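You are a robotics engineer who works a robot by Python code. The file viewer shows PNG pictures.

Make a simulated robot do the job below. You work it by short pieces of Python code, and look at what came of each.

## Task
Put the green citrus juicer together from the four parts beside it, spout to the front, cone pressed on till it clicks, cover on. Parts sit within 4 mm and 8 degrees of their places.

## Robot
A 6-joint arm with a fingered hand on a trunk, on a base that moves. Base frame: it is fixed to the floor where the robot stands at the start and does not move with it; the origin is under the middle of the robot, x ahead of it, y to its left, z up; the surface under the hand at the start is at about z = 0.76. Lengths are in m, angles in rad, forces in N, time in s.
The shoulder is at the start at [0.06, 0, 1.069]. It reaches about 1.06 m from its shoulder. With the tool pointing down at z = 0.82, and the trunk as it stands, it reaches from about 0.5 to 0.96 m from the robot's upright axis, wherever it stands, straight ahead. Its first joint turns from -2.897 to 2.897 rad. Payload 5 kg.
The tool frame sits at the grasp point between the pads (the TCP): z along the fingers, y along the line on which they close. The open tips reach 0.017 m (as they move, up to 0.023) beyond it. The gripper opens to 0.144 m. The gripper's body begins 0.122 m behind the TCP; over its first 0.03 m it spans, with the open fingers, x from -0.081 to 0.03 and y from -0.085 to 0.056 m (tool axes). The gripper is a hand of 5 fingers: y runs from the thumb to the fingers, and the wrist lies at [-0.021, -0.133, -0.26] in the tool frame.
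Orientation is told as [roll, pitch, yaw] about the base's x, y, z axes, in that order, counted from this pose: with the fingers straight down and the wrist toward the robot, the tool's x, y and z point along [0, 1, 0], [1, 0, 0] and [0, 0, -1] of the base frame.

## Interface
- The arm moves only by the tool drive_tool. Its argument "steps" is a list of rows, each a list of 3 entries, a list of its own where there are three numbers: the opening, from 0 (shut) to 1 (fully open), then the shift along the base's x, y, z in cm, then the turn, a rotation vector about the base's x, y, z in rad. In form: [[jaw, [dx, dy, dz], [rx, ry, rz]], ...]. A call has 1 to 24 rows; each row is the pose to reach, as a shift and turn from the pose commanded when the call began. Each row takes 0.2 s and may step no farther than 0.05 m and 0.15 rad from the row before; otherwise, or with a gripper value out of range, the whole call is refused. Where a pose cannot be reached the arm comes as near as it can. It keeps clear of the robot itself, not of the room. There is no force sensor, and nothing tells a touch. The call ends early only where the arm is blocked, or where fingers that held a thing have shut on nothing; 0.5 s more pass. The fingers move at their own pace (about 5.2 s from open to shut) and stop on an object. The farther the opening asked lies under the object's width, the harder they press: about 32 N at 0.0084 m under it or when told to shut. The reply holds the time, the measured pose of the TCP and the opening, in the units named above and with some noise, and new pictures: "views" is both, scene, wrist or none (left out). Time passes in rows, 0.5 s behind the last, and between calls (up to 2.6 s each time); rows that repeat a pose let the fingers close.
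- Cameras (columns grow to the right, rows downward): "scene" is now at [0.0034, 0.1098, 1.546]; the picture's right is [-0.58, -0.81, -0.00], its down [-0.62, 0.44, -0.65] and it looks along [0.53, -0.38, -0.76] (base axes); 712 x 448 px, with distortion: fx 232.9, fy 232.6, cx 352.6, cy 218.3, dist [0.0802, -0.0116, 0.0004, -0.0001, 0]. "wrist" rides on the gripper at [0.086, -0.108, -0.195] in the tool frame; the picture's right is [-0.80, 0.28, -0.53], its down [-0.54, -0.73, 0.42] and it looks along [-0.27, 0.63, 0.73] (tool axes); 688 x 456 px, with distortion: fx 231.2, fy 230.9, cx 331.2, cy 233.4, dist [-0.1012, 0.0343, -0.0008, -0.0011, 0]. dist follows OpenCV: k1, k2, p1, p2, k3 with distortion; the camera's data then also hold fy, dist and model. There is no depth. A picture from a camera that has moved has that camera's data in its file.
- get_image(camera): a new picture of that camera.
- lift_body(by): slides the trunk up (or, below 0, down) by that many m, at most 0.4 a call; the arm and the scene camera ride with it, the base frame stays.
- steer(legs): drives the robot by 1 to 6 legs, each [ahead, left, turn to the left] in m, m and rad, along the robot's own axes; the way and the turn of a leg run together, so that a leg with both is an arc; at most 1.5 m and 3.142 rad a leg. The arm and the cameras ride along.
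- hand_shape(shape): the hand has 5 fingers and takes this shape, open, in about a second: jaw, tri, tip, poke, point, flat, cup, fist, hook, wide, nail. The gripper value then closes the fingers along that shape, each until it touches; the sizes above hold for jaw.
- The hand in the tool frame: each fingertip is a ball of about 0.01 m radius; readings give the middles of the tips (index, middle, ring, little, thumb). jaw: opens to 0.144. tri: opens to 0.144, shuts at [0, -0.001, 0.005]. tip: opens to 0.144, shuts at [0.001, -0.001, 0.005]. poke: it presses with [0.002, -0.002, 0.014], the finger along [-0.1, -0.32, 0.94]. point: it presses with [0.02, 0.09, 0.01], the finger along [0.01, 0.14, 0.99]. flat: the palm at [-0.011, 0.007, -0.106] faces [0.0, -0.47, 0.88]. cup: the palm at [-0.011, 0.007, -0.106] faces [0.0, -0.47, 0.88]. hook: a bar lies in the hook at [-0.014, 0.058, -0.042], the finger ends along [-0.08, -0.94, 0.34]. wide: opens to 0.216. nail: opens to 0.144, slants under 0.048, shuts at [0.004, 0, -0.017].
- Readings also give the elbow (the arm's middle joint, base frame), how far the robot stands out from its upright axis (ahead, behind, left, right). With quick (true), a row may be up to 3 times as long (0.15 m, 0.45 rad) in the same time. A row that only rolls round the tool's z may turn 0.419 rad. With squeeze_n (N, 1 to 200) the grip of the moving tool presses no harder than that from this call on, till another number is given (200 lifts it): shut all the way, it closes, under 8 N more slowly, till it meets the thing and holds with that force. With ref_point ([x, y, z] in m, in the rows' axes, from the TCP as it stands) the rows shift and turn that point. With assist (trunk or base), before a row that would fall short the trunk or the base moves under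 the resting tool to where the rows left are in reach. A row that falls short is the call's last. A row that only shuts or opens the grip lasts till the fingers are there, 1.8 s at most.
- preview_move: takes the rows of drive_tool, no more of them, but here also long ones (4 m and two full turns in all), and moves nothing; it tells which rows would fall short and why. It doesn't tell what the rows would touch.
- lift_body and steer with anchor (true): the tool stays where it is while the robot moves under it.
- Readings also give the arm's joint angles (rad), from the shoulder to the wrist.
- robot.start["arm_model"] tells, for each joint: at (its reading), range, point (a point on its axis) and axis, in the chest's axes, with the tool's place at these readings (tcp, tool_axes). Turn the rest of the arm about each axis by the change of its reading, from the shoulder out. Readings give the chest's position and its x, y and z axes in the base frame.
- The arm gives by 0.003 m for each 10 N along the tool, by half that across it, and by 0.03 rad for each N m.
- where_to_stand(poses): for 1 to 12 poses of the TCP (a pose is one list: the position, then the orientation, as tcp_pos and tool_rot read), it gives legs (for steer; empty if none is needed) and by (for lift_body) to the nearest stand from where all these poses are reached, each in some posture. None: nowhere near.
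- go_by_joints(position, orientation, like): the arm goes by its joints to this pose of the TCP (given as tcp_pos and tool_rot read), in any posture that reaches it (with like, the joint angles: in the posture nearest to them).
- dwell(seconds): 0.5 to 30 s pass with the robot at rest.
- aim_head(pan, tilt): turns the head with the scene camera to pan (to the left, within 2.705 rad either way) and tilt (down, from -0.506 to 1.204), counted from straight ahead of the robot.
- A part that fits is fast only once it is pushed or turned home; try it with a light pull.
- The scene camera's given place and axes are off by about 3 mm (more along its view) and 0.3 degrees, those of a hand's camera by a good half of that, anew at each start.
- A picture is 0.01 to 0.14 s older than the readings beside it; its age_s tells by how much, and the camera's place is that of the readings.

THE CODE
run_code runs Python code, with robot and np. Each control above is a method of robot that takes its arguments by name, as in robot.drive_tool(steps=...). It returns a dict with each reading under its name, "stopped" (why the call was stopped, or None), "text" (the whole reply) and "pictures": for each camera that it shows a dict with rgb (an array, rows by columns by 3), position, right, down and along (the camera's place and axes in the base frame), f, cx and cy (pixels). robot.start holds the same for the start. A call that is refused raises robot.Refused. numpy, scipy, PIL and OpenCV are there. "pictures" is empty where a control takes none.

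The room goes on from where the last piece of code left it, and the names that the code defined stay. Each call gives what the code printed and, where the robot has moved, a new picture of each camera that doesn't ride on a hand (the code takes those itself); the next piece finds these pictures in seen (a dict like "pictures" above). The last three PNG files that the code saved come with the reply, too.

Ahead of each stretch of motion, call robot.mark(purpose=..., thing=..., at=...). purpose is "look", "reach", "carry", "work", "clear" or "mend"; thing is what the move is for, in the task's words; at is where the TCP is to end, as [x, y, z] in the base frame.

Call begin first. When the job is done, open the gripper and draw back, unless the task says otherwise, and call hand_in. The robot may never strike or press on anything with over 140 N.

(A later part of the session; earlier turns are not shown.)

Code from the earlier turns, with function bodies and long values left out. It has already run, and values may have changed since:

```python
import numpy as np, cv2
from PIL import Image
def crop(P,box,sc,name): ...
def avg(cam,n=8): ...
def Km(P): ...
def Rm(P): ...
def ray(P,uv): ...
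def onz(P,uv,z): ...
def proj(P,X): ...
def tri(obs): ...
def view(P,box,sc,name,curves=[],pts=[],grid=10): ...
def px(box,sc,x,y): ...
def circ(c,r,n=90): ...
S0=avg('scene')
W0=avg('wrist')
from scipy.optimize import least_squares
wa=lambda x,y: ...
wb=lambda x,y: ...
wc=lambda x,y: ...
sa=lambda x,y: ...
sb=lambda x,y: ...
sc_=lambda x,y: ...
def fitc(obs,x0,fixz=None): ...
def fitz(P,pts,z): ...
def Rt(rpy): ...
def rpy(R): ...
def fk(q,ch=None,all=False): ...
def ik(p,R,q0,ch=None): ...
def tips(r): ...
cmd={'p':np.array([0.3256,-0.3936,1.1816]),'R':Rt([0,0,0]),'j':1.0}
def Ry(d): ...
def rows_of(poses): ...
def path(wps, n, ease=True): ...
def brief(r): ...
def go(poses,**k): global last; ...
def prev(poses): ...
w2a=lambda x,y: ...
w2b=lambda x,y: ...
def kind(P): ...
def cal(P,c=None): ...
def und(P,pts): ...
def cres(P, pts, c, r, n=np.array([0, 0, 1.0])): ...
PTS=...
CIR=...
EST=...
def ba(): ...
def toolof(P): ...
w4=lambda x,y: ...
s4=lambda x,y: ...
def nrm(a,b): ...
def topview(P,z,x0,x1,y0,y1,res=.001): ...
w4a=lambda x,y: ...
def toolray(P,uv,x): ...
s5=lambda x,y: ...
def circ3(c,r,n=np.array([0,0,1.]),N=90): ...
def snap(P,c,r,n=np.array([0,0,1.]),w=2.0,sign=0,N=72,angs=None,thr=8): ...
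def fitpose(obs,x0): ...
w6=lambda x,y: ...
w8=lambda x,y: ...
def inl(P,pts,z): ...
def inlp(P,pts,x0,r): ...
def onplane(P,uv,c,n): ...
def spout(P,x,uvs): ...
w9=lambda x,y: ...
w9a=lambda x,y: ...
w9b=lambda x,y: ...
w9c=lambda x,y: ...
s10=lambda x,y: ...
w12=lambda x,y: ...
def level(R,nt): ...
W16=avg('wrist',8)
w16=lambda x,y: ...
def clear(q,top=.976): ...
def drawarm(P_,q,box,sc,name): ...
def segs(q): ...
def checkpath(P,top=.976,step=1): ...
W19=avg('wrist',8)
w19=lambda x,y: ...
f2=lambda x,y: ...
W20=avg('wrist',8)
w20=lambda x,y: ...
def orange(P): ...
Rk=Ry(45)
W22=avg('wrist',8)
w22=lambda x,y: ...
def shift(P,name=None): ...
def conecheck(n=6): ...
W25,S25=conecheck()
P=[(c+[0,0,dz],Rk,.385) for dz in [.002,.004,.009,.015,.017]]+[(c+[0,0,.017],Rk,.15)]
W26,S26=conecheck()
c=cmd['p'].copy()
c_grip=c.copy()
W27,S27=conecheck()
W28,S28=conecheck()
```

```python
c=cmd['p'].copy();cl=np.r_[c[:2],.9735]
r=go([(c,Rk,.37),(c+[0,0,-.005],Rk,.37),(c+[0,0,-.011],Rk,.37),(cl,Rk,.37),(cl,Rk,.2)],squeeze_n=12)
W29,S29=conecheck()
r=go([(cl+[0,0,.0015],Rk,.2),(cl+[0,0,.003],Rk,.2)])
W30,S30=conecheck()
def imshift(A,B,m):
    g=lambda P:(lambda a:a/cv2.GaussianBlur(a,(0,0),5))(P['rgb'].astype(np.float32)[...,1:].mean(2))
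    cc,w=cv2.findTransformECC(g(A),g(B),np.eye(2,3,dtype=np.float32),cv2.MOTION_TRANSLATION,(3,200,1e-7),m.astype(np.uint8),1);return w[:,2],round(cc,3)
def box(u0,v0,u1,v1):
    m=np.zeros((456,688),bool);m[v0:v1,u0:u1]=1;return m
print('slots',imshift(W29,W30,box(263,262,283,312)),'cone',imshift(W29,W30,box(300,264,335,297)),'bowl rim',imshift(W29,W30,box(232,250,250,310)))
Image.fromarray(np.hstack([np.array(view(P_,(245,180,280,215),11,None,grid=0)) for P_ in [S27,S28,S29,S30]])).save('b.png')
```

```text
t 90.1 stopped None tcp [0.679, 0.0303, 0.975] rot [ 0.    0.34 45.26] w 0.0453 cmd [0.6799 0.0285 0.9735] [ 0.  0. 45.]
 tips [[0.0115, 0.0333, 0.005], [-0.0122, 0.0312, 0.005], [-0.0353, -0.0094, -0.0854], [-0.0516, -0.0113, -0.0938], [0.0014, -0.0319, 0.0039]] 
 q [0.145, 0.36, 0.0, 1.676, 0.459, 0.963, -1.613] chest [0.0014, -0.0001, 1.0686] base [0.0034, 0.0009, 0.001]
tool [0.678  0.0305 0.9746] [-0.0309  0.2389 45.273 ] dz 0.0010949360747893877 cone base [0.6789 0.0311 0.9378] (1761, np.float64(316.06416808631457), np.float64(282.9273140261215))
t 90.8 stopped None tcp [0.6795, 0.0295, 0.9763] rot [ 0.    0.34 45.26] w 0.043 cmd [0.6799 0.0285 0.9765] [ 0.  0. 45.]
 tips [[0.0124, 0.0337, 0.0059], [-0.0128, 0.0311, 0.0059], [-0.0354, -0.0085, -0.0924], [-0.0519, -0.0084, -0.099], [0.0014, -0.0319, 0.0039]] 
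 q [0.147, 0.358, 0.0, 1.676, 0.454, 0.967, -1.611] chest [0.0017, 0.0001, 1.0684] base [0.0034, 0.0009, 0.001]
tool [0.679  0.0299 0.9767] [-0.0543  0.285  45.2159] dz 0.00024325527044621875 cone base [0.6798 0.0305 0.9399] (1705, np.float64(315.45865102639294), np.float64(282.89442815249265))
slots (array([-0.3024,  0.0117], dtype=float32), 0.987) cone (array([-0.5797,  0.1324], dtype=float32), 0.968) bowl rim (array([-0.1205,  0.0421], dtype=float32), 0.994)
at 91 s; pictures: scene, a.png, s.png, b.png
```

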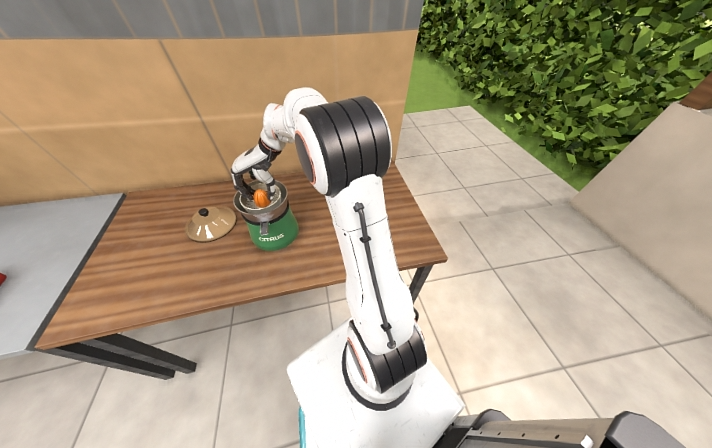

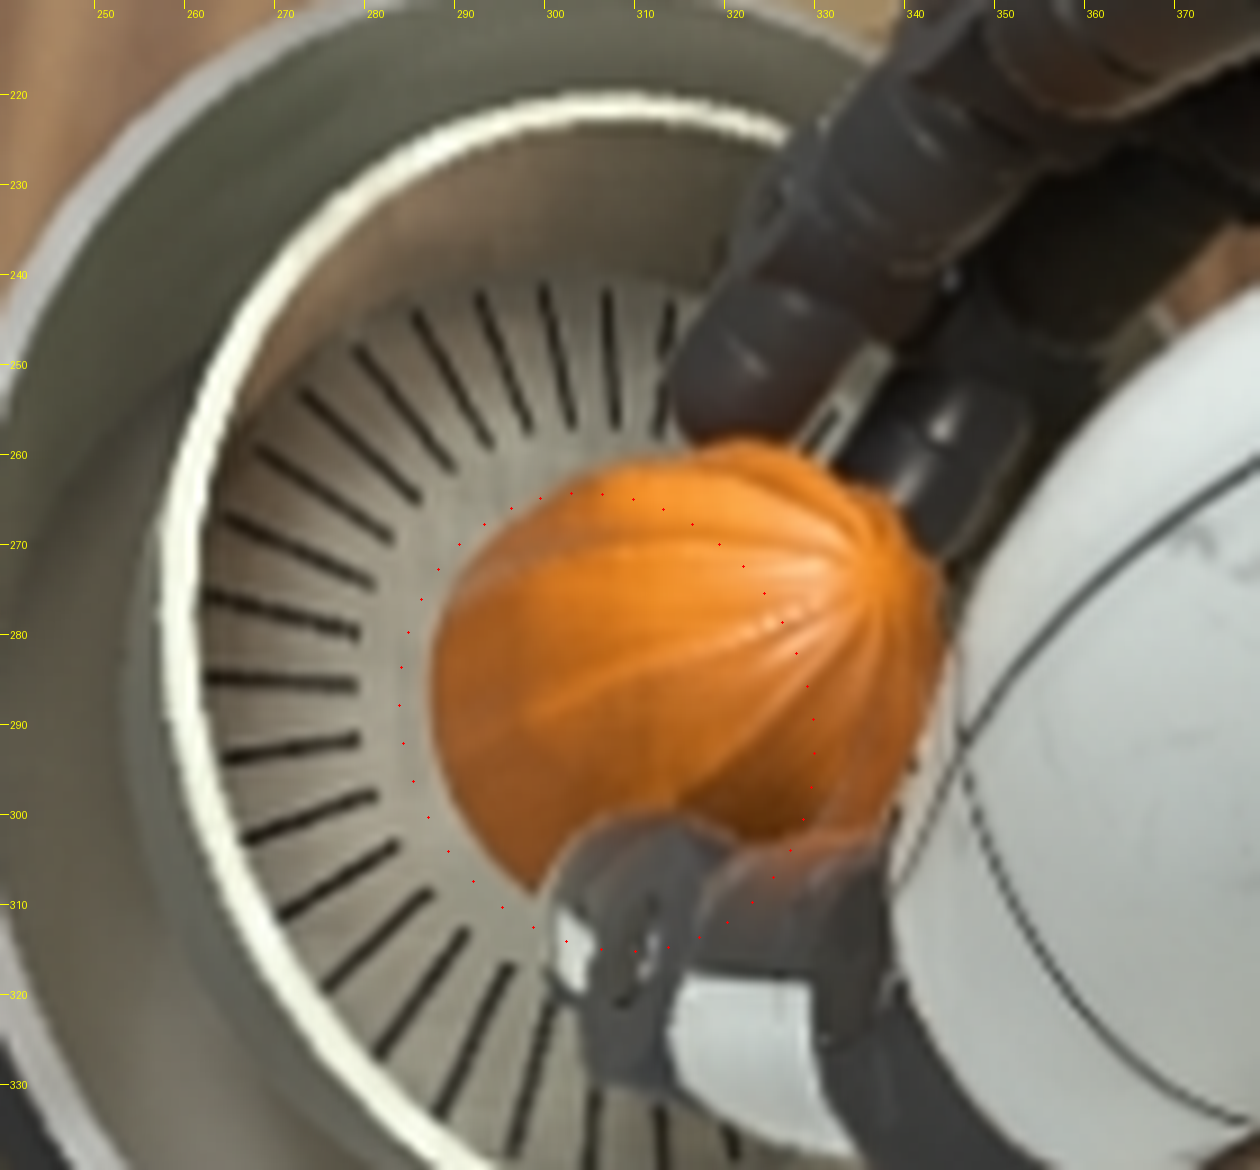

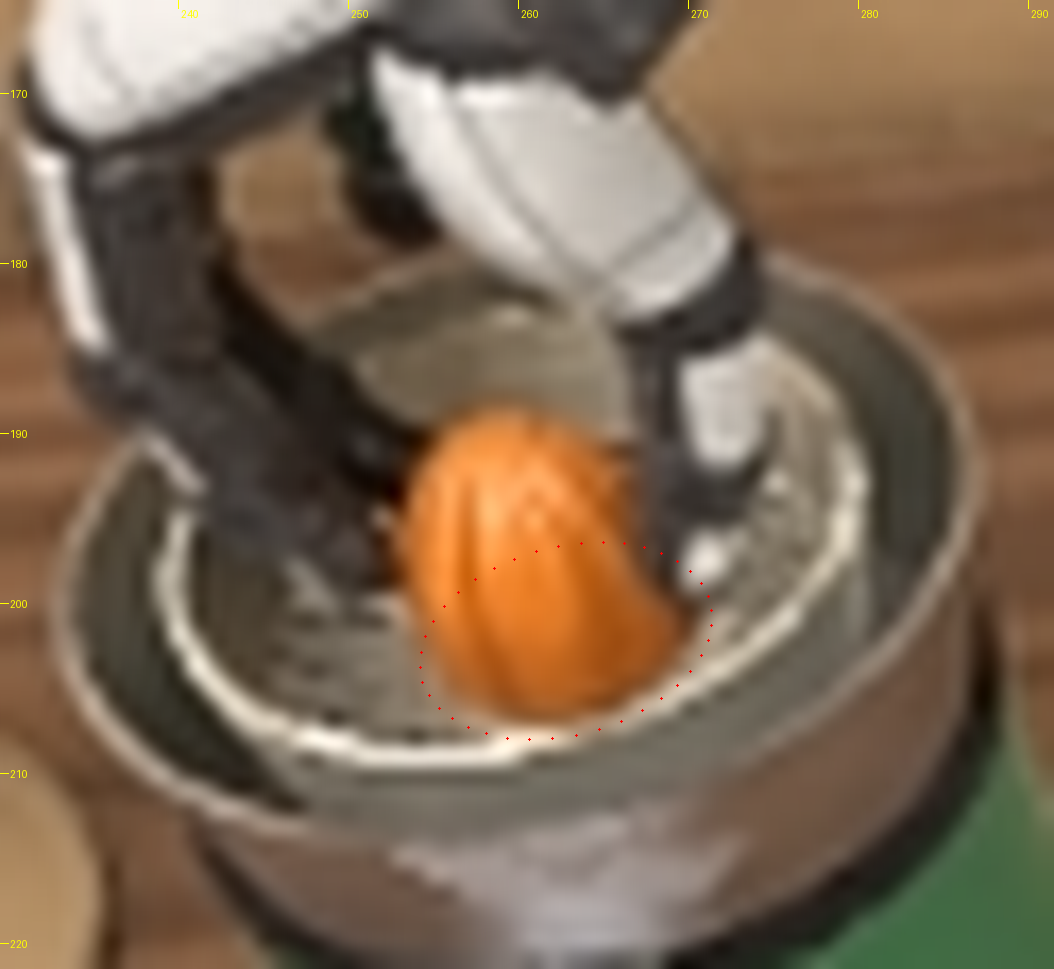

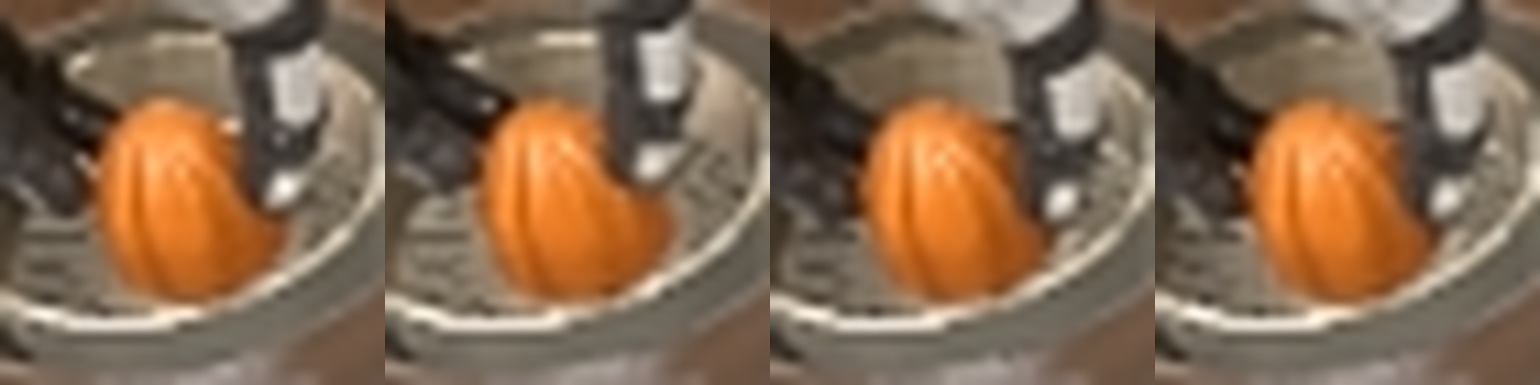

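```python
def rimfix(P):
    pts=snap(P,[.679,.030,.9755],.086,w=4,sign=1,angs=[(60,300)],N=120)
    pts=list(pts)
    for it in range(60):
        s=least_squares(lambda x:cres(cal(P),pts,x,.086),[.679,.03,.9755],x_scale=.001)
        if np.abs(s.fun).max()<.35:break
        pts.pop(int(np.abs(s.fun).argmax()))
    return s.x,len(pts)
def conefit(P,ctr):
    # base edge of the cone, by colour
    a=P['rgb'].astype(float);g=(a[...,0]-a[...,2])/(a.sum(2)+1)*600
    Q=dict(P);Q['rgb']=np.repeat(g[...,None],3,2)
    pts=snap(Q,[ctr[0],ctr[1],ctr[2]-.0285],.0293,w=3,sign=-1,angs=[(135,215)],N=90)
    s=least_squares(lambda x:cres(cal(P),pts,[ctr[0]+.001,x[0],x[1]],.0293),[ctr[1],.947],x_scale=.001)
    return (s.x-ctr[1:])*1000,len(pts),np.std(s.fun).round(2)
for n,P_ in [('touch',W25),('regrip',W26),('press',W27),('slide',W28),('grip',W29),('pull',W30)]:
    ctr,k=rimfix(P_);print(n,ctr,k,'tool-rim z',round((toolof(P_)[0][2]-ctr[2])*1000,1),conefit(P_,ctr))
view(cal(W20),(240,35,345,165),10,'a.png',pts=[EST['knob']])
view(cal(W19),(235,85,330,195),11,'b.png',pts=[EST['knob']])
view(cal(W16),(100,120,240,270),8,'c.png',pts=[EST['knob']])
```

```text
touch [0.6775 0.0282 0.975 ] 75 tool-rim z -6.9 (array([  0.2711, -26.075 ]), 20, np.float64(0.22))
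regrip [0.6785 0.0297 0.976 ] 75 tool-rim z 8.3 (array([  0.1438, -25.3755]), 20, np.float64(0.23))
press [0.6787 0.0288 0.9739] 76 tool-rim z 5.6 (array([  0.327 , -26.7221]), 20, np.float64(0.24))
slide [0.6787 0.0298 0.9759] 79 tool-rim z 14.3 (array([  0.1145, -26.6319]), 20, np.float64(0.28))
grip [0.6776 0.0297 0.9752] 75 tool-rim z -0.6 (array([  0.2632, -26.8501]), 20, np.float64(0.25))
pull [0.6787 0.0292 0.9763] 77 tool-rim z 0.4 (array([  0.2209, -26.7009]), 20, np.float64(0.23))
at 91 s; pictures: a.png, b.png, c.png
```

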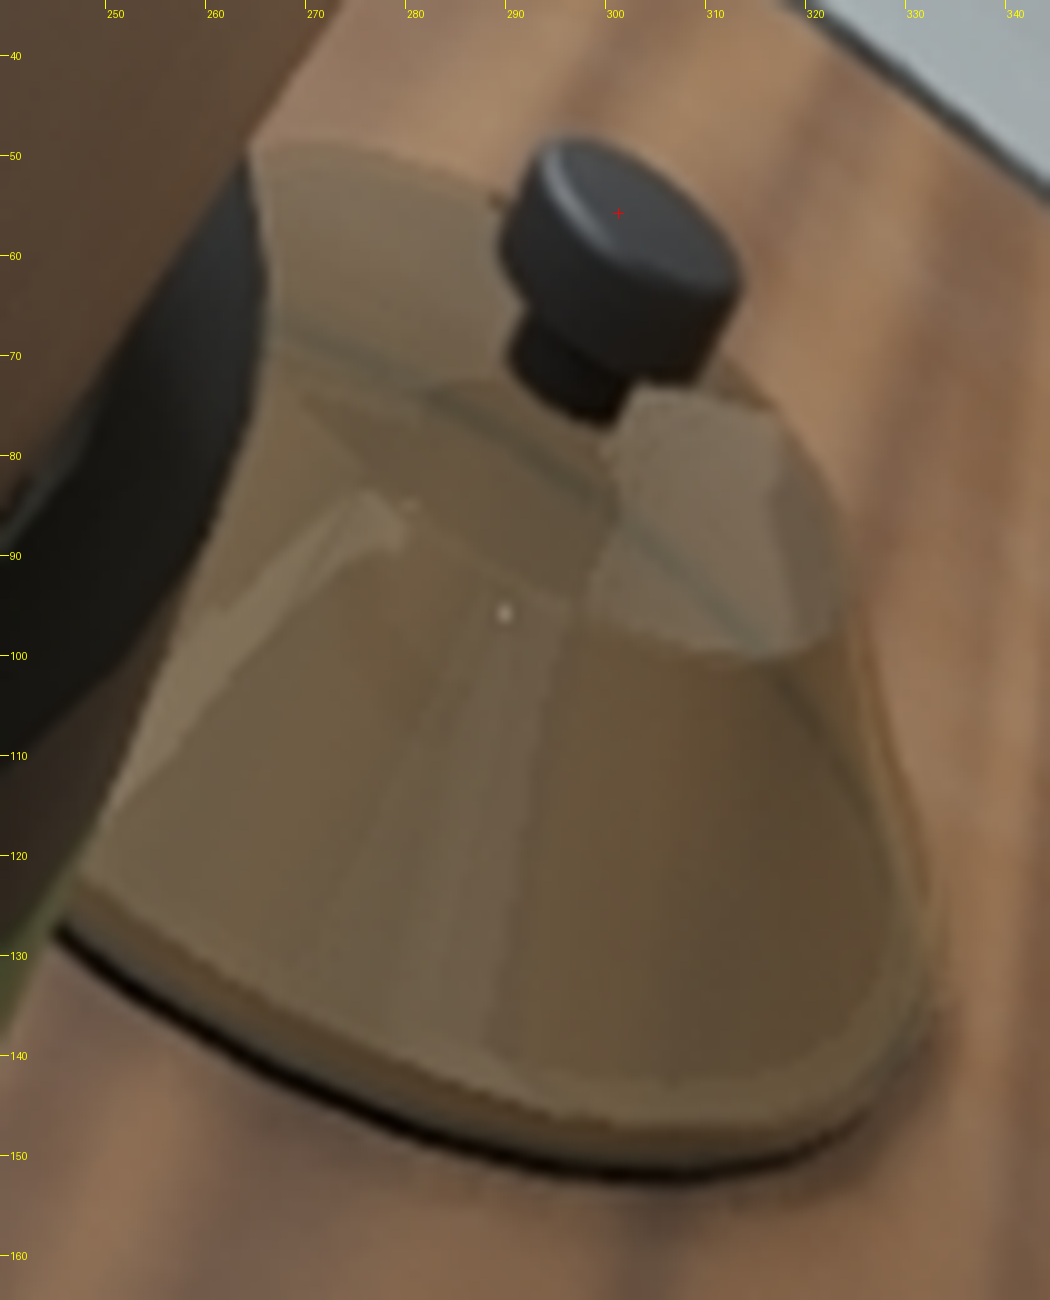

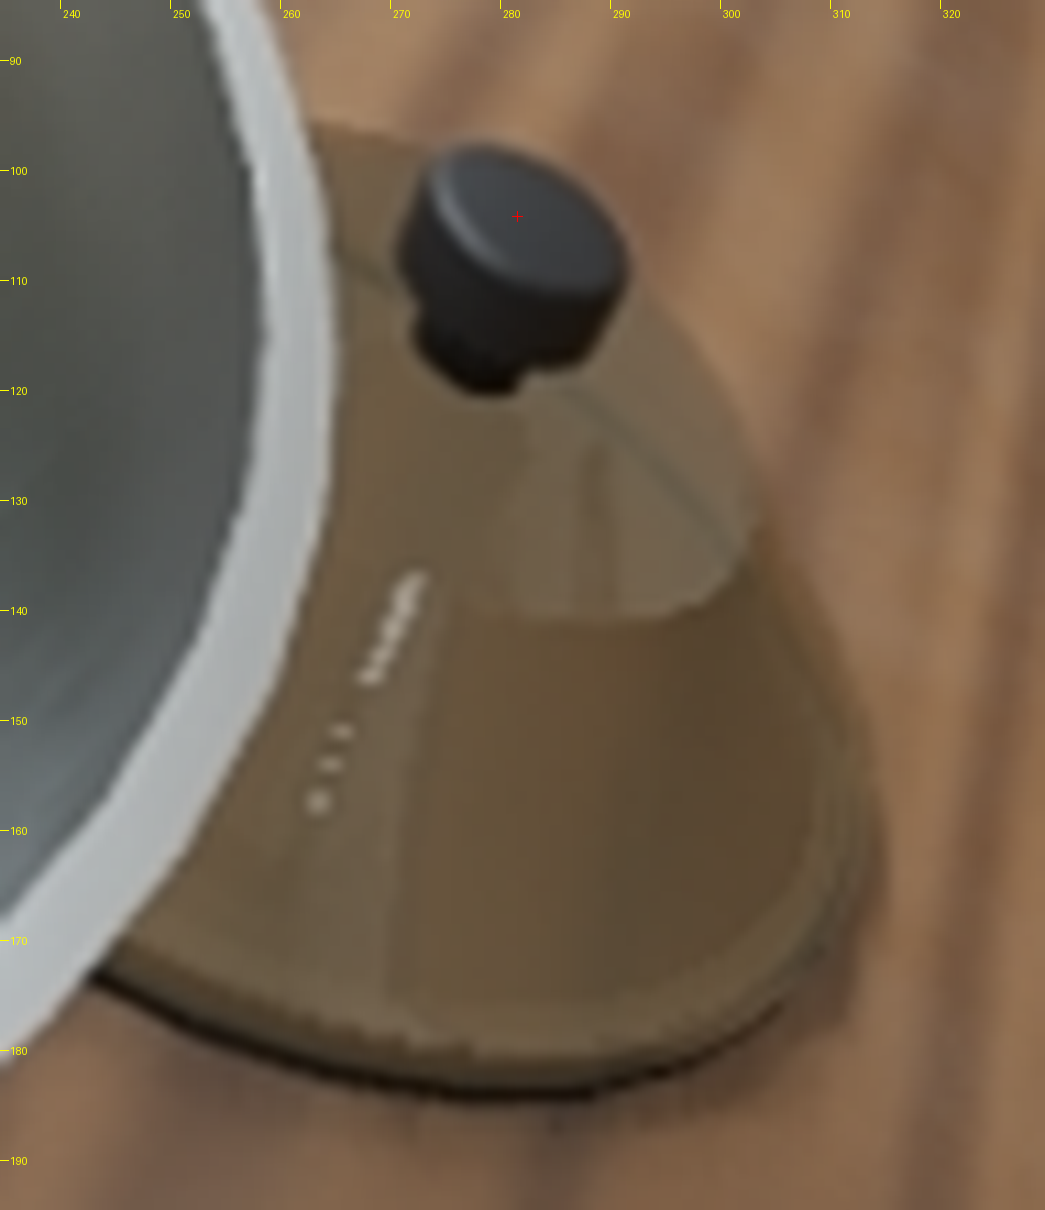

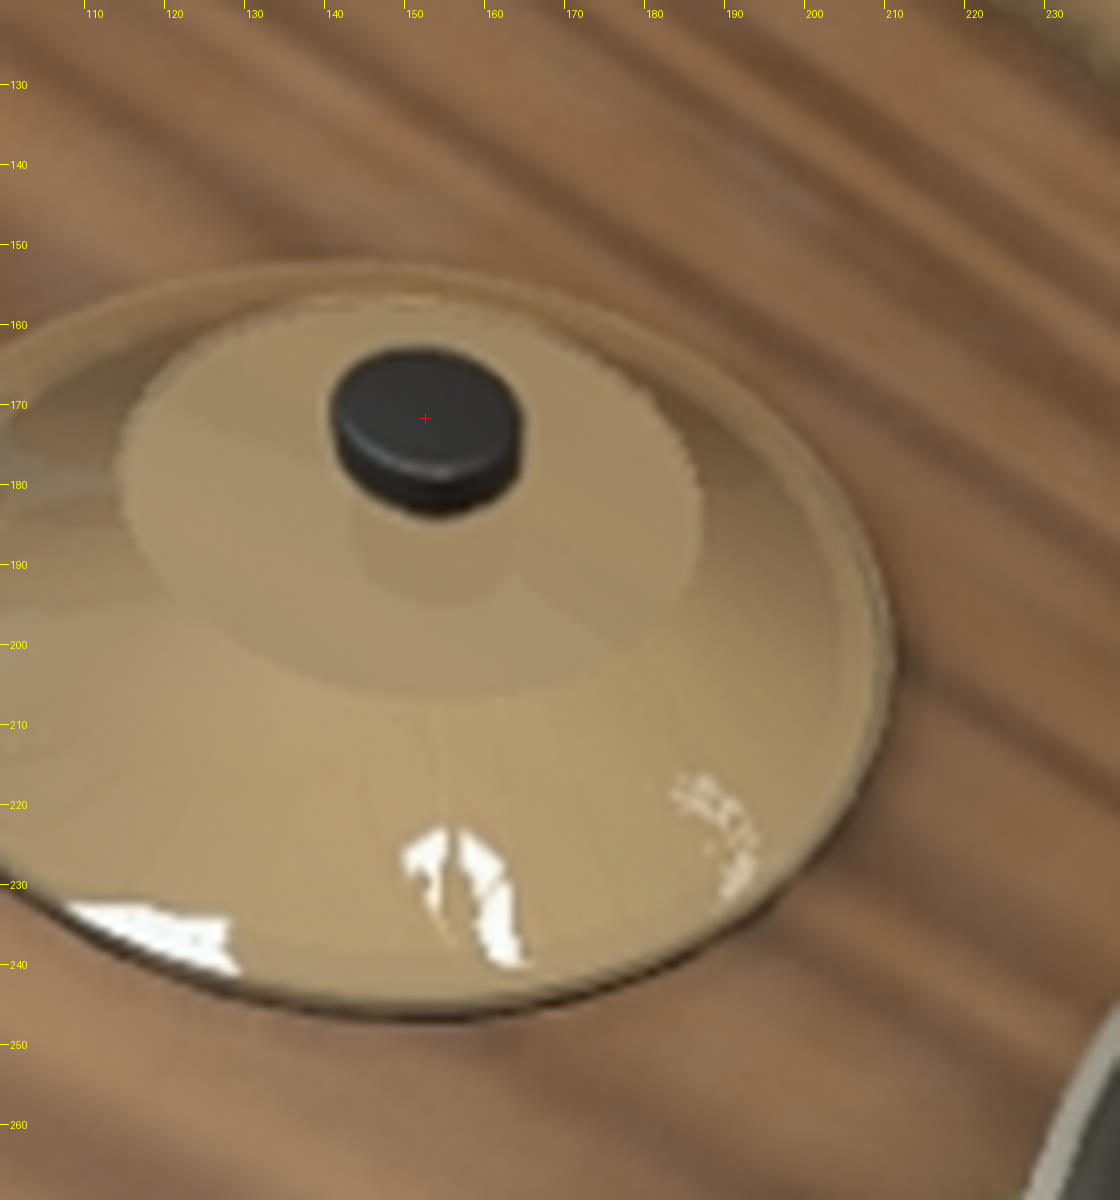

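```python
ka=lambda x,y:px((240,35),10,x,y);kb=lambda x,y:px((235,85),11,x,y);kc=lambda x,y:px((100,120),8,x,y)
PTS['knob']=[(W0,wa(389,131)),(S0,sc_(392,232)),(W19,kb(527,216)),(W20,ka(642,211)),(W16,kc(428,411))]
PTS['tip'].append((W22,w22(578,620)))
CIR['plateau']=[(W16,[kc(*p) for p in [(118,470),(160,380),(260,318),(400,297),(550,335),(660,410),(705,520),(660,625),(560,685),(440,700),(300,670),(170,585)]]),(W20,[ka(*p) for p in [(300,141),(450,175),(780,415),(845,550),(830,630),(750,660),(620,632)]]),(W19,[kb(*p) for p in [(330,121),(700,360),(757,500),(720,595),(610,622),(500,610)]])];EST['plateau']=np.array([.875,.227,.817,.055])
CIR['cbot']=[(W16,[kc(*p) for p in [(10,876),(130,950),(270,1000),(430,1016),(600,987),(740,918),(840,815)]]),(W20,[ka(*p) for p in [(60,922),(200,1028),(400,1125),(560,1164),(680,1171),(800,1152),(865,1112)]]),(W19,[kb(*p) for p in [(100,971),(200,1025),(350,1073),(500,1090),(650,1073),(770,1012)]])];EST['cbot']=np.array([.875,.227,.763,.096])
ba()
K=EST['knob'];print('knob r',fitz(cal(W16),[kc(*p) for p in [(329,410),(355,365),(420,345),(490,370),(523,425),(500,470),(435,484),(360,458)]],K[2]-.001))
view(cal(W20),(280,40,325,85),22,'a.png',curves=[circ(np.r_[K[:2],z],r_,40) for z,r_ in [(K[2],.0175),(K[2]-.014,.0175),(EST['plateau'][2],.0105)]])
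for y in [0,10,20,30,40]:
    q,e=ik(np.r_[K[:2],.84],Ry(y),[-.2,1,0,1,.2,.7,-.7]);print(y,q.round(2),round(e,4),clear(q,1.002))
    q,e=ik(np.array([.679,.03,1.05]),Ry(y),q);print('    ',q.round(2))
```

```text
tip [0.68   0.0302 0.973 ] [[0.02, 0.36], [-0.1, 0.36], [0.44, 0.07], [0.29, 0.19], [-0.45, 0.32], [0.06, -0.05], [0.09, 0.23], [0.16, -0.08]]
shoulder [0.68   0.0299 0.9388] [[-0.03, -0.43], [-0.13, -0.13], [-0.26, -0.02], [-0.03, 0.17], [0.16, -0.02]]
hole [ 0.4842 -0.1464  0.7869] [[0.06, 0.01], [0.19, 0.12], [0.04, -0.08]]
knob [0.877  0.2274 0.8432] [[0.11, -0.26], [-0.19, -0.32], [0.11, 0.01], [-0.38, 0.11], [0.08, -0.06]]
nL [0.6121 0.0731 0.9163] [[0.02, -0.29], [0.18, -0.03], [-0.12, 0.12], [-0.02, -0.01]]
hole4 [ 0.449  -0.0852  0.7856] [[0.05, -0.02], [0.11, 0.15]]
hole5 [ 0.4366 -0.0923  0.7894] [[-0.02, 0.01], [-0.06, -0.06]]
shole [ 0.3325 -0.417   0.7664] [[0.01, 0.15], [-0.0, -0.05], [0.1, -0.19], [-0.12, -0.02]]
apex [ 0.8587 -0.0576  0.8179] [[0.84, 0.04], [0.05, 0.23], [-0.1, -0.28]]
rim [ 0.4845 -0.1463  0.8249  0.0905] [0.25, 0.13, 0.45]
floor [ 0.4849 -0.1469  0.7646  0.0716] [0.4, 0.22, 0.28]
deck [0.68   0.0293 0.9111 0.0763] [0.18, 0.11, 0.34, 0.16, 0.2]
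rim4 [ 0.4484 -0.0849  0.8244  0.0899] [0.6, 0.33]
rim5 [ 0.4372 -0.0923  0.8261  0.0898] [0.58, 0.35]
floor5 [ 0.4368 -0.0924  0.7681  0.0705] [0.43, 0.24, 0.39]
rimin5 [ 0.4378 -0.0922  0.826   0.0855] [0.13, 0.12]
holec5 [ 0.4378 -0.092   0.7871  0.0154] [0.06, 0.08]
ringtop [0.6778 0.029  0.9224 0.0838] [0.83, 0.7, 0.27, 0.29]
srim [ 0.333  -0.418   0.7976  0.0683] [0.23, 0.25, 0.26, 0.35]
bseat [0.6789 0.0289 0.9743 0.0865] [0.12, 0.13, 0.57]
plateau [0.8774 0.2269 0.8158 0.0497] [0.29, 0.32, 0.39]
cbot [0.8782 0.2273 0.7623 0.0948] [0.4, 0.32, 0.2]
{'w': array([ 0.0009,  0.0011,  0.0003,  0.0008, -0.0057, -0.0015]), 's': array([ 0.0014,  0.0013, -0.0038,  0.0007,  0.0035,  0.0024])}
knob r (array([0.8772, 0.2267, 0.8422, 0.0161]), np.float64(0.0003600715150372851))
0 [-0.29  1.01  0.    0.96 -0.5   0.67  0.34] 0.0 {'fore': 0.077, 'wall': 0.186, 'wrist': 0.074, 'palm': 0.077, 'cam': 0.191, 'thumb': 0.125, 'fing': 0.213}
     [-0.02  0.14  0.    1.78 -0.19  0.67 -0.14]
10 [-0.26  1.01  0.    0.96 -0.26  0.62 -0.  ] 0.0 {'fore': 0.065, 'wall': 0.186, 'wrist': 0.064, 'palm': 0.07, 'cam': 0.168, 'thumb': 0.116, 'fing': 0.219}
     [ 0.03  0.15  0.    1.76  0.04  0.7  -0.52]
20 [-0.23  1.02  0.    0.93 -0.02  0.64 -0.38] 0.0 {'fore': 0.057, 'wall': 0.186, 'wrist': 0.056, 'palm': 0.065, 'cam': 0.143, 'thumb': 0.108, 'fing': 0.223}
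     [ 0.07  0.18  0.    1.73  0.2   0.78 -0.87]
30 [-0.2   1.06  0.    0.86  0.15  0.72 -0.73] 0.0 {'fore': 0.053, 'wall': 0.188, 'wrist': 0.053, 'palm': 0.064, 'cam': 0.119, 'thumb': 0.103, 'fing': 0.226}
     [ 0.11  0.22  0.    1.67  0.3   0.9  -1.17]
40 [-0.17  1.12  0.    0.75  0.24  0.87 -1.02] 0.0 {'fore': 0.051, 'wall': 0.19, 'wrist': 0.054, 'palm': 0.066, 'cam': 0.096, 'thumb': 0.1, 'fing': 0.227}
     [ 0.14  0.27  0.    1.61  0.33  1.04 -1.42]
at 91 s; pictures: a.png
```

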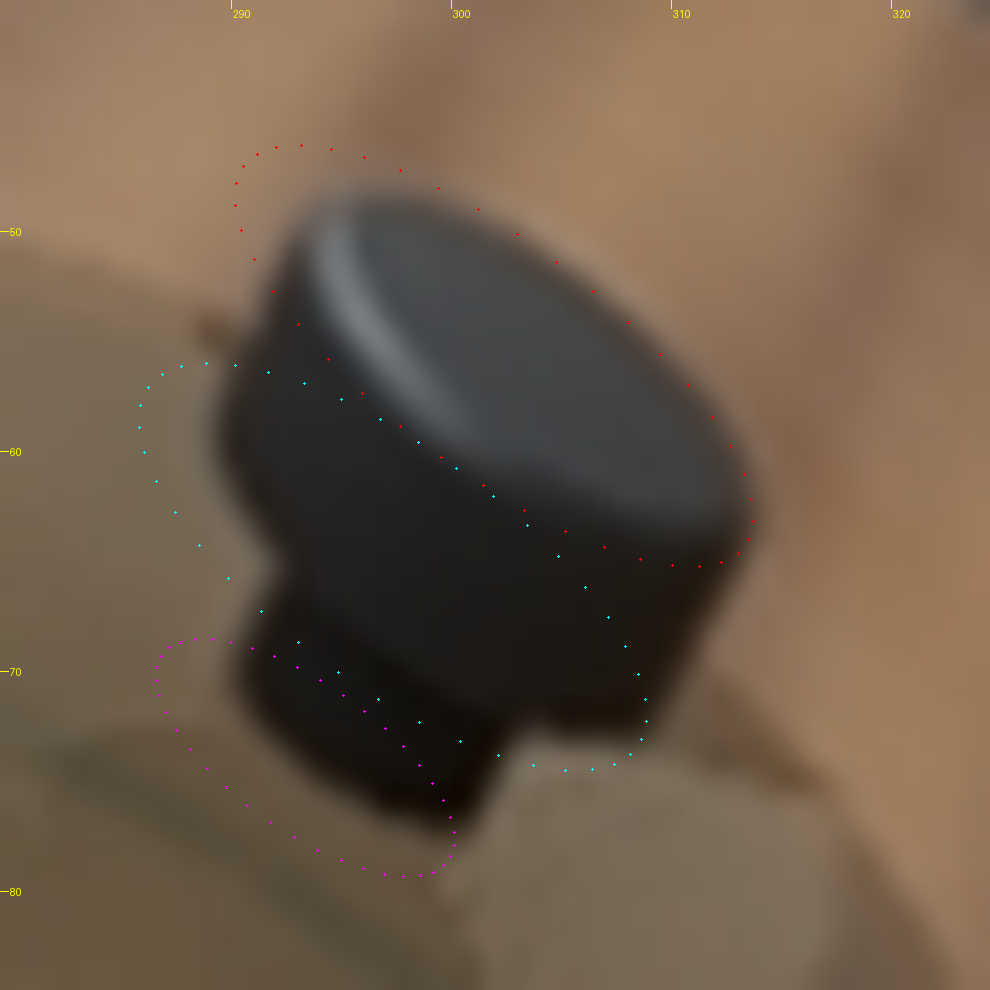

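```python
c=cmd['p'].copy();Rv=Ry(32);pv=np.array([.8778,.2268,0])-.0015*Rv[:,1]
P=path([(np.r_[c[:2],1.022],Rk,.37),(np.array([.705,.056,1.046]),Ry(43),.37),(np.array([.80,.15,1.03]),Ry(37),.37),(pv+[-.01,-.01,.935],Ry(33),.37),(pv+[0,0,.875],Rv,.37)],15)
P=[(p,R,.37) for p,R,j in P]
checkpath(P,1.002)
robot.mark(purpose='clear',thing='cone',at=[.68,.03,1.04])
r=go([(c,Rk,.37)])
robot.mark(purpose='reach',thing='cover',at=list(pv+[0,0,.84]))
r=go(P)
W31=avg('wrist',8);S31=avg('scene',8)
p31,R31=toolof(W31);print(p31,np.degrees(rpy(R31)))
view(cal(W31),(200,200,400,400),6,'a.png',grid=10,curves=[circ([.8778,.2268,.8425],.016,30),circ([.8778,.2268,.763],.095)])
view(cal(S31),(220,165,310,260),11,'s.png')
```

```text
[0.68  0.029 0.987] 45 [ 0.15  0.35  0.    1.66  0.44  0.99 -1.6 ] 0.0 fing -0.022
[0.68  0.029 1.008] 45 [ 0.15  0.33  0.    1.63  0.4   1.03 -1.57] 0.0 thumb -0.014
[0.684 0.033 1.033] 45 [ 0.14  0.32  0.    1.58  0.36  1.07 -1.53] 0.0 thumb 0.011
[0.707 0.058 1.046] 43 [ 0.09  0.36  0.    1.5   0.31  1.06 -1.41] 0.0 thumb 0.024
[0.73  0.082 1.045] 41 [ 0.04  0.42  0.    1.42  0.29  1.04 -1.31] 0.0 thumb 0.023
[0.755 0.106 1.041] 40 [-0.01  0.48  0.    1.33  0.25  1.02 -1.21] 0.0 thumb 0.019
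[0.78  0.13  1.036] 38 [-0.05  0.56  0.    1.23  0.21  1.   -1.11] 0.0 thumb 0.014
[0.801 0.151 1.03 ] 37 [-0.08  0.63  0.    1.14  0.17  1.   -1.03] 0.0 thumb 0.011
[0.821 0.171 1.015] 36 [-0.11  0.71  0.    1.05  0.14  0.99 -0.96] 0.0 thumb 0.024
[0.84  0.19  0.992] 35 [-0.14  0.79  0.    0.96  0.12  0.97 -0.9 ] 0.0 thumb 0.049
[0.856 0.206 0.963] 34 [-0.16  0.87  0.    0.89  0.11  0.94 -0.85] 0.0 thumb 0.071
[0.867 0.216 0.934] 33 [-0.18  0.94  0.    0.85  0.1   0.9  -0.81] 0.0 thumb 0.087
[0.873 0.223 0.905] 32 [-0.18  0.99  0.    0.83  0.11  0.86 -0.79] 0.0 wrist 0.087
[0.876 0.225 0.884] 32 [-0.19  1.02  0.    0.83  0.13  0.83 -0.78] 0.0 wrist 0.077
[0.877 0.226 0.875] 32 [-0.19  1.03  0.    0.83  0.13  0.81 -0.78] 0.0 wrist 0.073
t 92.3 stopped None tcp [0.6795, 0.0298, 0.979] rot [-0.11  0.34 45.26] w 0.0516 cmd [0.6799 0.0285 0.9765] [ 0.  0. 45.]
 tips [[0.0132, 0.0363, 0.006], [-0.0132, 0.0365, 0.0057], [-0.0353, -0.0102, -0.0831], [-0.0522, -0.0108, -0.0922], [0.0, -0.0375, 0.0052]] 
 q [0.147, 0.356, 0.0, 1.672, 0.45, 0.97, -1.607] chest [0.0015, -0.0001, 1.0686] base [0.0034, 0.0009, 0.001]
t 96.5 stopped None tcp [0.8772, 0.2272, 0.8765] rot [ 0.23  0.06 31.97] w 0.0516 cmd [0.8765 0.226  0.875 ] [ 0.  0. 32.]
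 tips [[0.0132, 0.0363, 0.006], [-0.0132, 0.0365, 0.0057], [-0.0356, -0.0102, -0.0779], [-0.0507, -0.0124, -0.0881], [0.0, -0.0375, 0.0052]] 
 q [-0.19, 1.021, 0.0, 0.841, 0.138, 0.81, -0.782] chest [0.0019, 0.0013, 1.0688] base [0.0034, 0.0009, 0.001]
[0.8766 0.2278 0.8771] [ 0.2086 -0.0278 32.039 ]
at 96 s; pictures: scene, a.png, s.png
```

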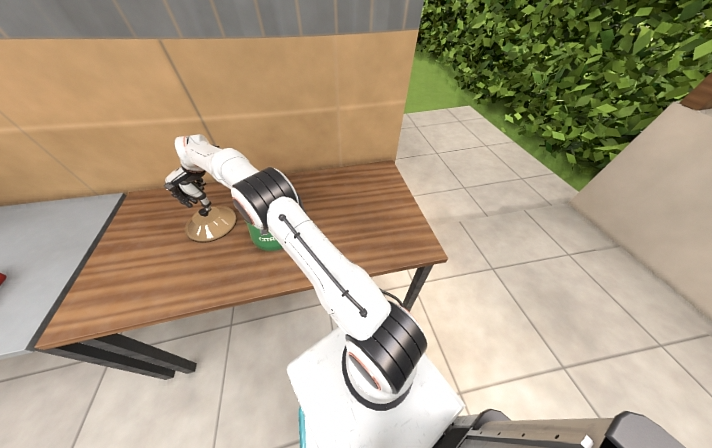

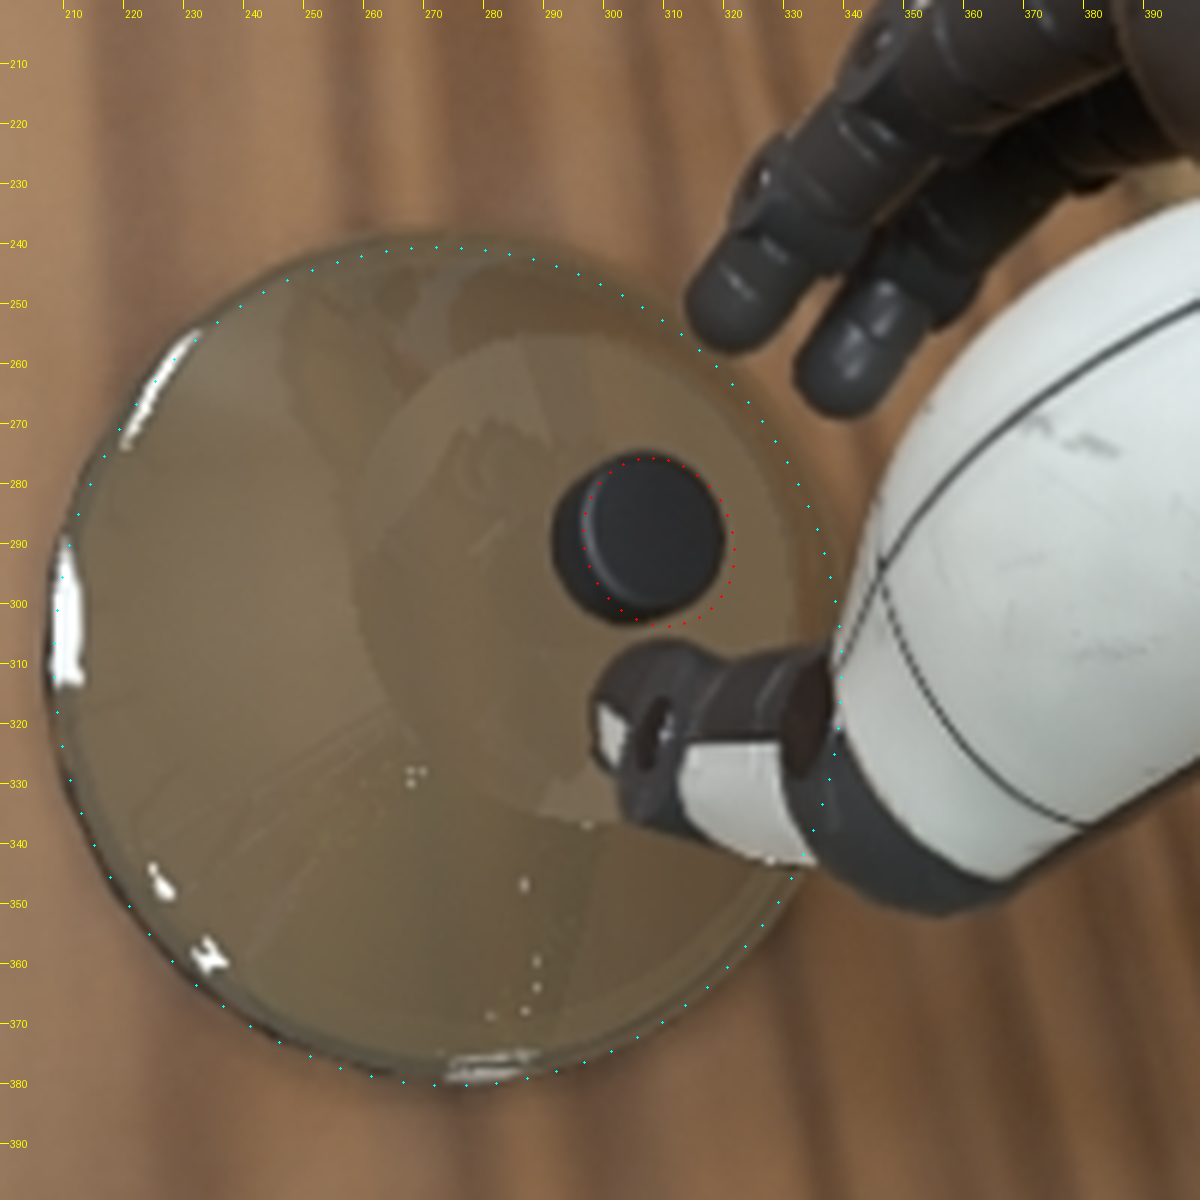

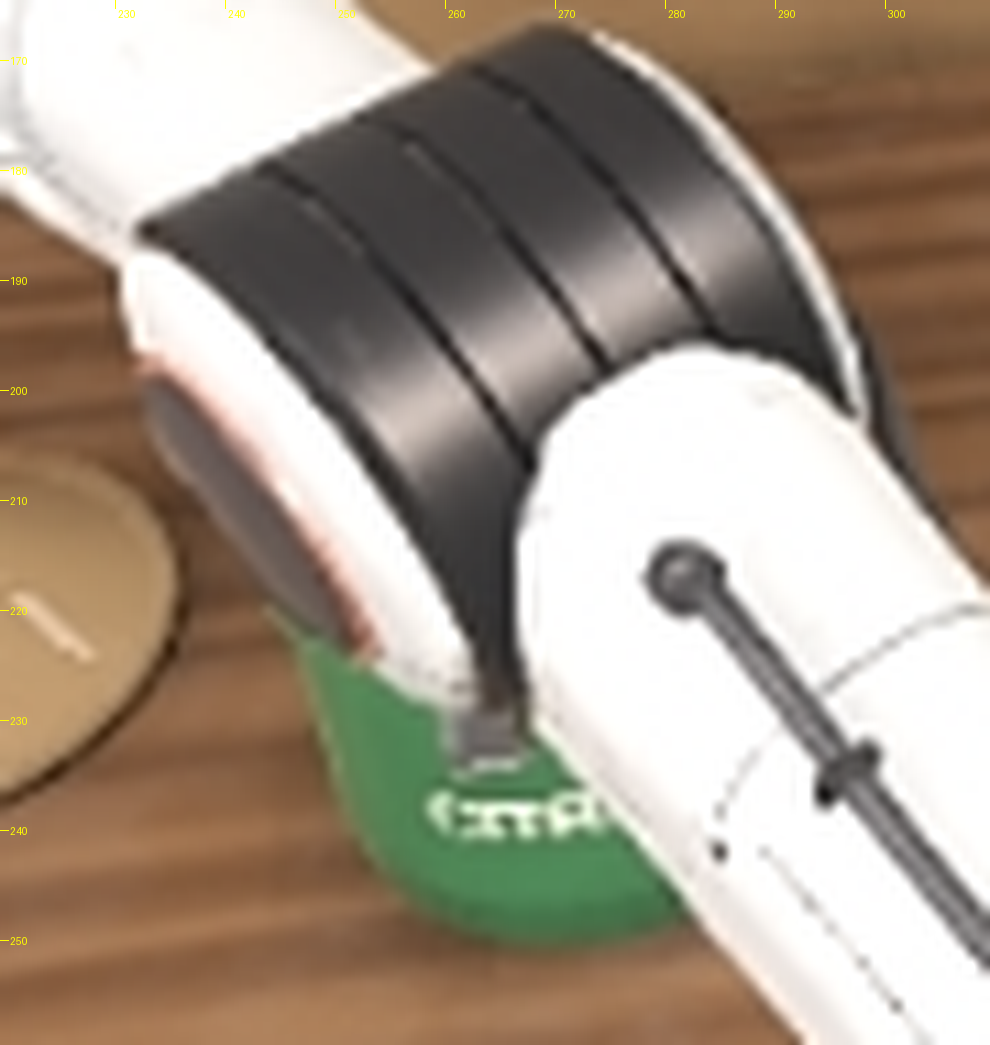

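```python
w31=lambda x,y:px((200,200),6,x,y)
k31=fitz(cal(W31),[w31(*p) for p in [(580,525),(598,470),(645,450),(700,478),(725,540),(705,598),(662,617),(605,590)]],.842)[0];print(k31)
off=cmd['p']-p31
tg=np.r_[k31[:2],.8405]-.002*Rv[:,1]+off*[1,.6,.8]
r=go(path([(tg+[0,0,.015],Rv,.35),(tg,Rv,.32)],5)+[(tg,Rv,.05)],squeeze_n=12)
W32=avg('wrist',8)
p32,R32=toolof(W32);print(p32,np.degrees(rpy(R32)))
view(cal(W32),(200,200,400,400),6,'a.png',grid=10,curves=[circ(k31[:3],k31[3],30),circ(np.r_[k31[:2],.763],.095)])
```

```text
[0.8778 0.2288 0.842  0.0157]
t 99.1 stopped None tcp [0.8756, 0.2281, 0.84] rot [ 0.23  0.06 31.97] w 0.0226 cmd [0.8761 0.2267 0.8388] [ 0.  0. 32.]
 tips [[0.0134, 0.0193, 0.0068], [-0.0123, 0.0195, 0.0047], [-0.035, -0.0106, -0.086], [-0.051, -0.0096, -0.0954], [0.0009, -0.0238, 0.0044]] 
 q [-0.19, 1.056, 0.0, 0.871, 0.187, 0.738, -0.798] chest [0.002, 0.0013, 1.0687] base [0.0034, 0.0009, 0.001]
[0.8761 0.2287 0.8398] [ 0.1239 -0.0738 31.9847]
at 99 s; pictures: scene, a.png
```

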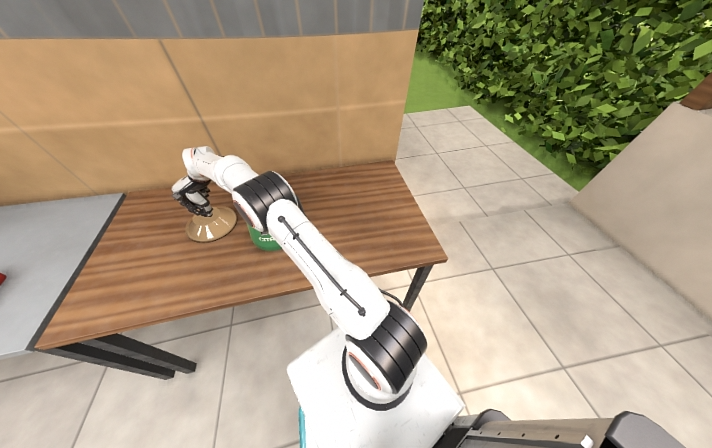

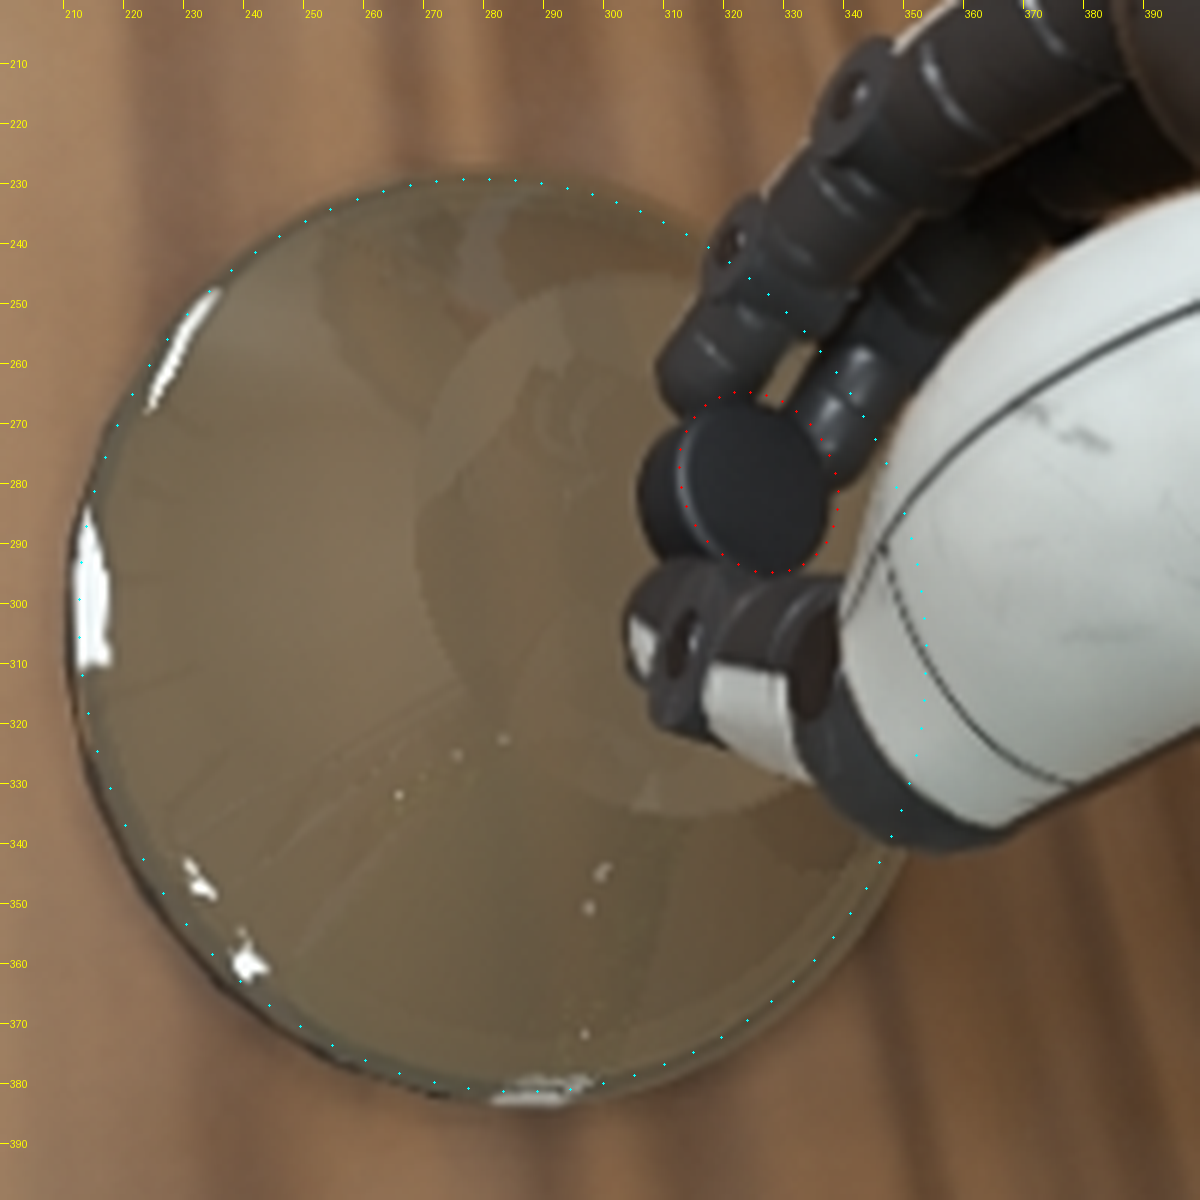

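```python
robot.mark(purpose='carry',thing='cover',at=[.679,.03,1.047])
c=cmd['p'].copy()
r=go(path([(c+[-.001,-.001,.03],Rv,.05)],3))
W33=avg('wrist',8);S33=avg('scene',8)
p33,R33=toolof(W33);print(p33,np.degrees(rpy(R33)))
d=p33-p32
view(cal(W33),(200,200,400,400),6,'a.png',grid=10,curves=[circ(k31[:3]+d,k31[3],30),circ(np.r_[k31[:2],.763]+d,.095)])
view(cal(S33),(160,160,260,255),10,'s.png',grid=10,curves=[circ(np.r_[k31[:2],.763]+d,.095)])
```

```text
t 100.1 stopped None tcp [0.8761, 0.2262, 0.8714] rot [ 0.23  0.   31.97] w 0.0218 cmd [0.8751 0.2257 0.8688] [ 0.  0. 32.]
 tips [[0.0134, 0.0193, 0.0068], [-0.0123, 0.0195, 0.0047], [-0.0347, -0.0073, -0.0925], [-0.0518, -0.0081, -0.0993], [0.0009, -0.0238, 0.0044]] 
 q [-0.188, 1.018, 0.0, 0.864, 0.154, 0.789, -0.787] chest [0.0019, 0.0013, 1.0687] base [0.0034, 0.0009, 0.001]
[0.8746 0.227  0.8706] [ 0.1973 -0.1061 31.9972]
at 100 s; pictures: scene, a.png, s.png
```

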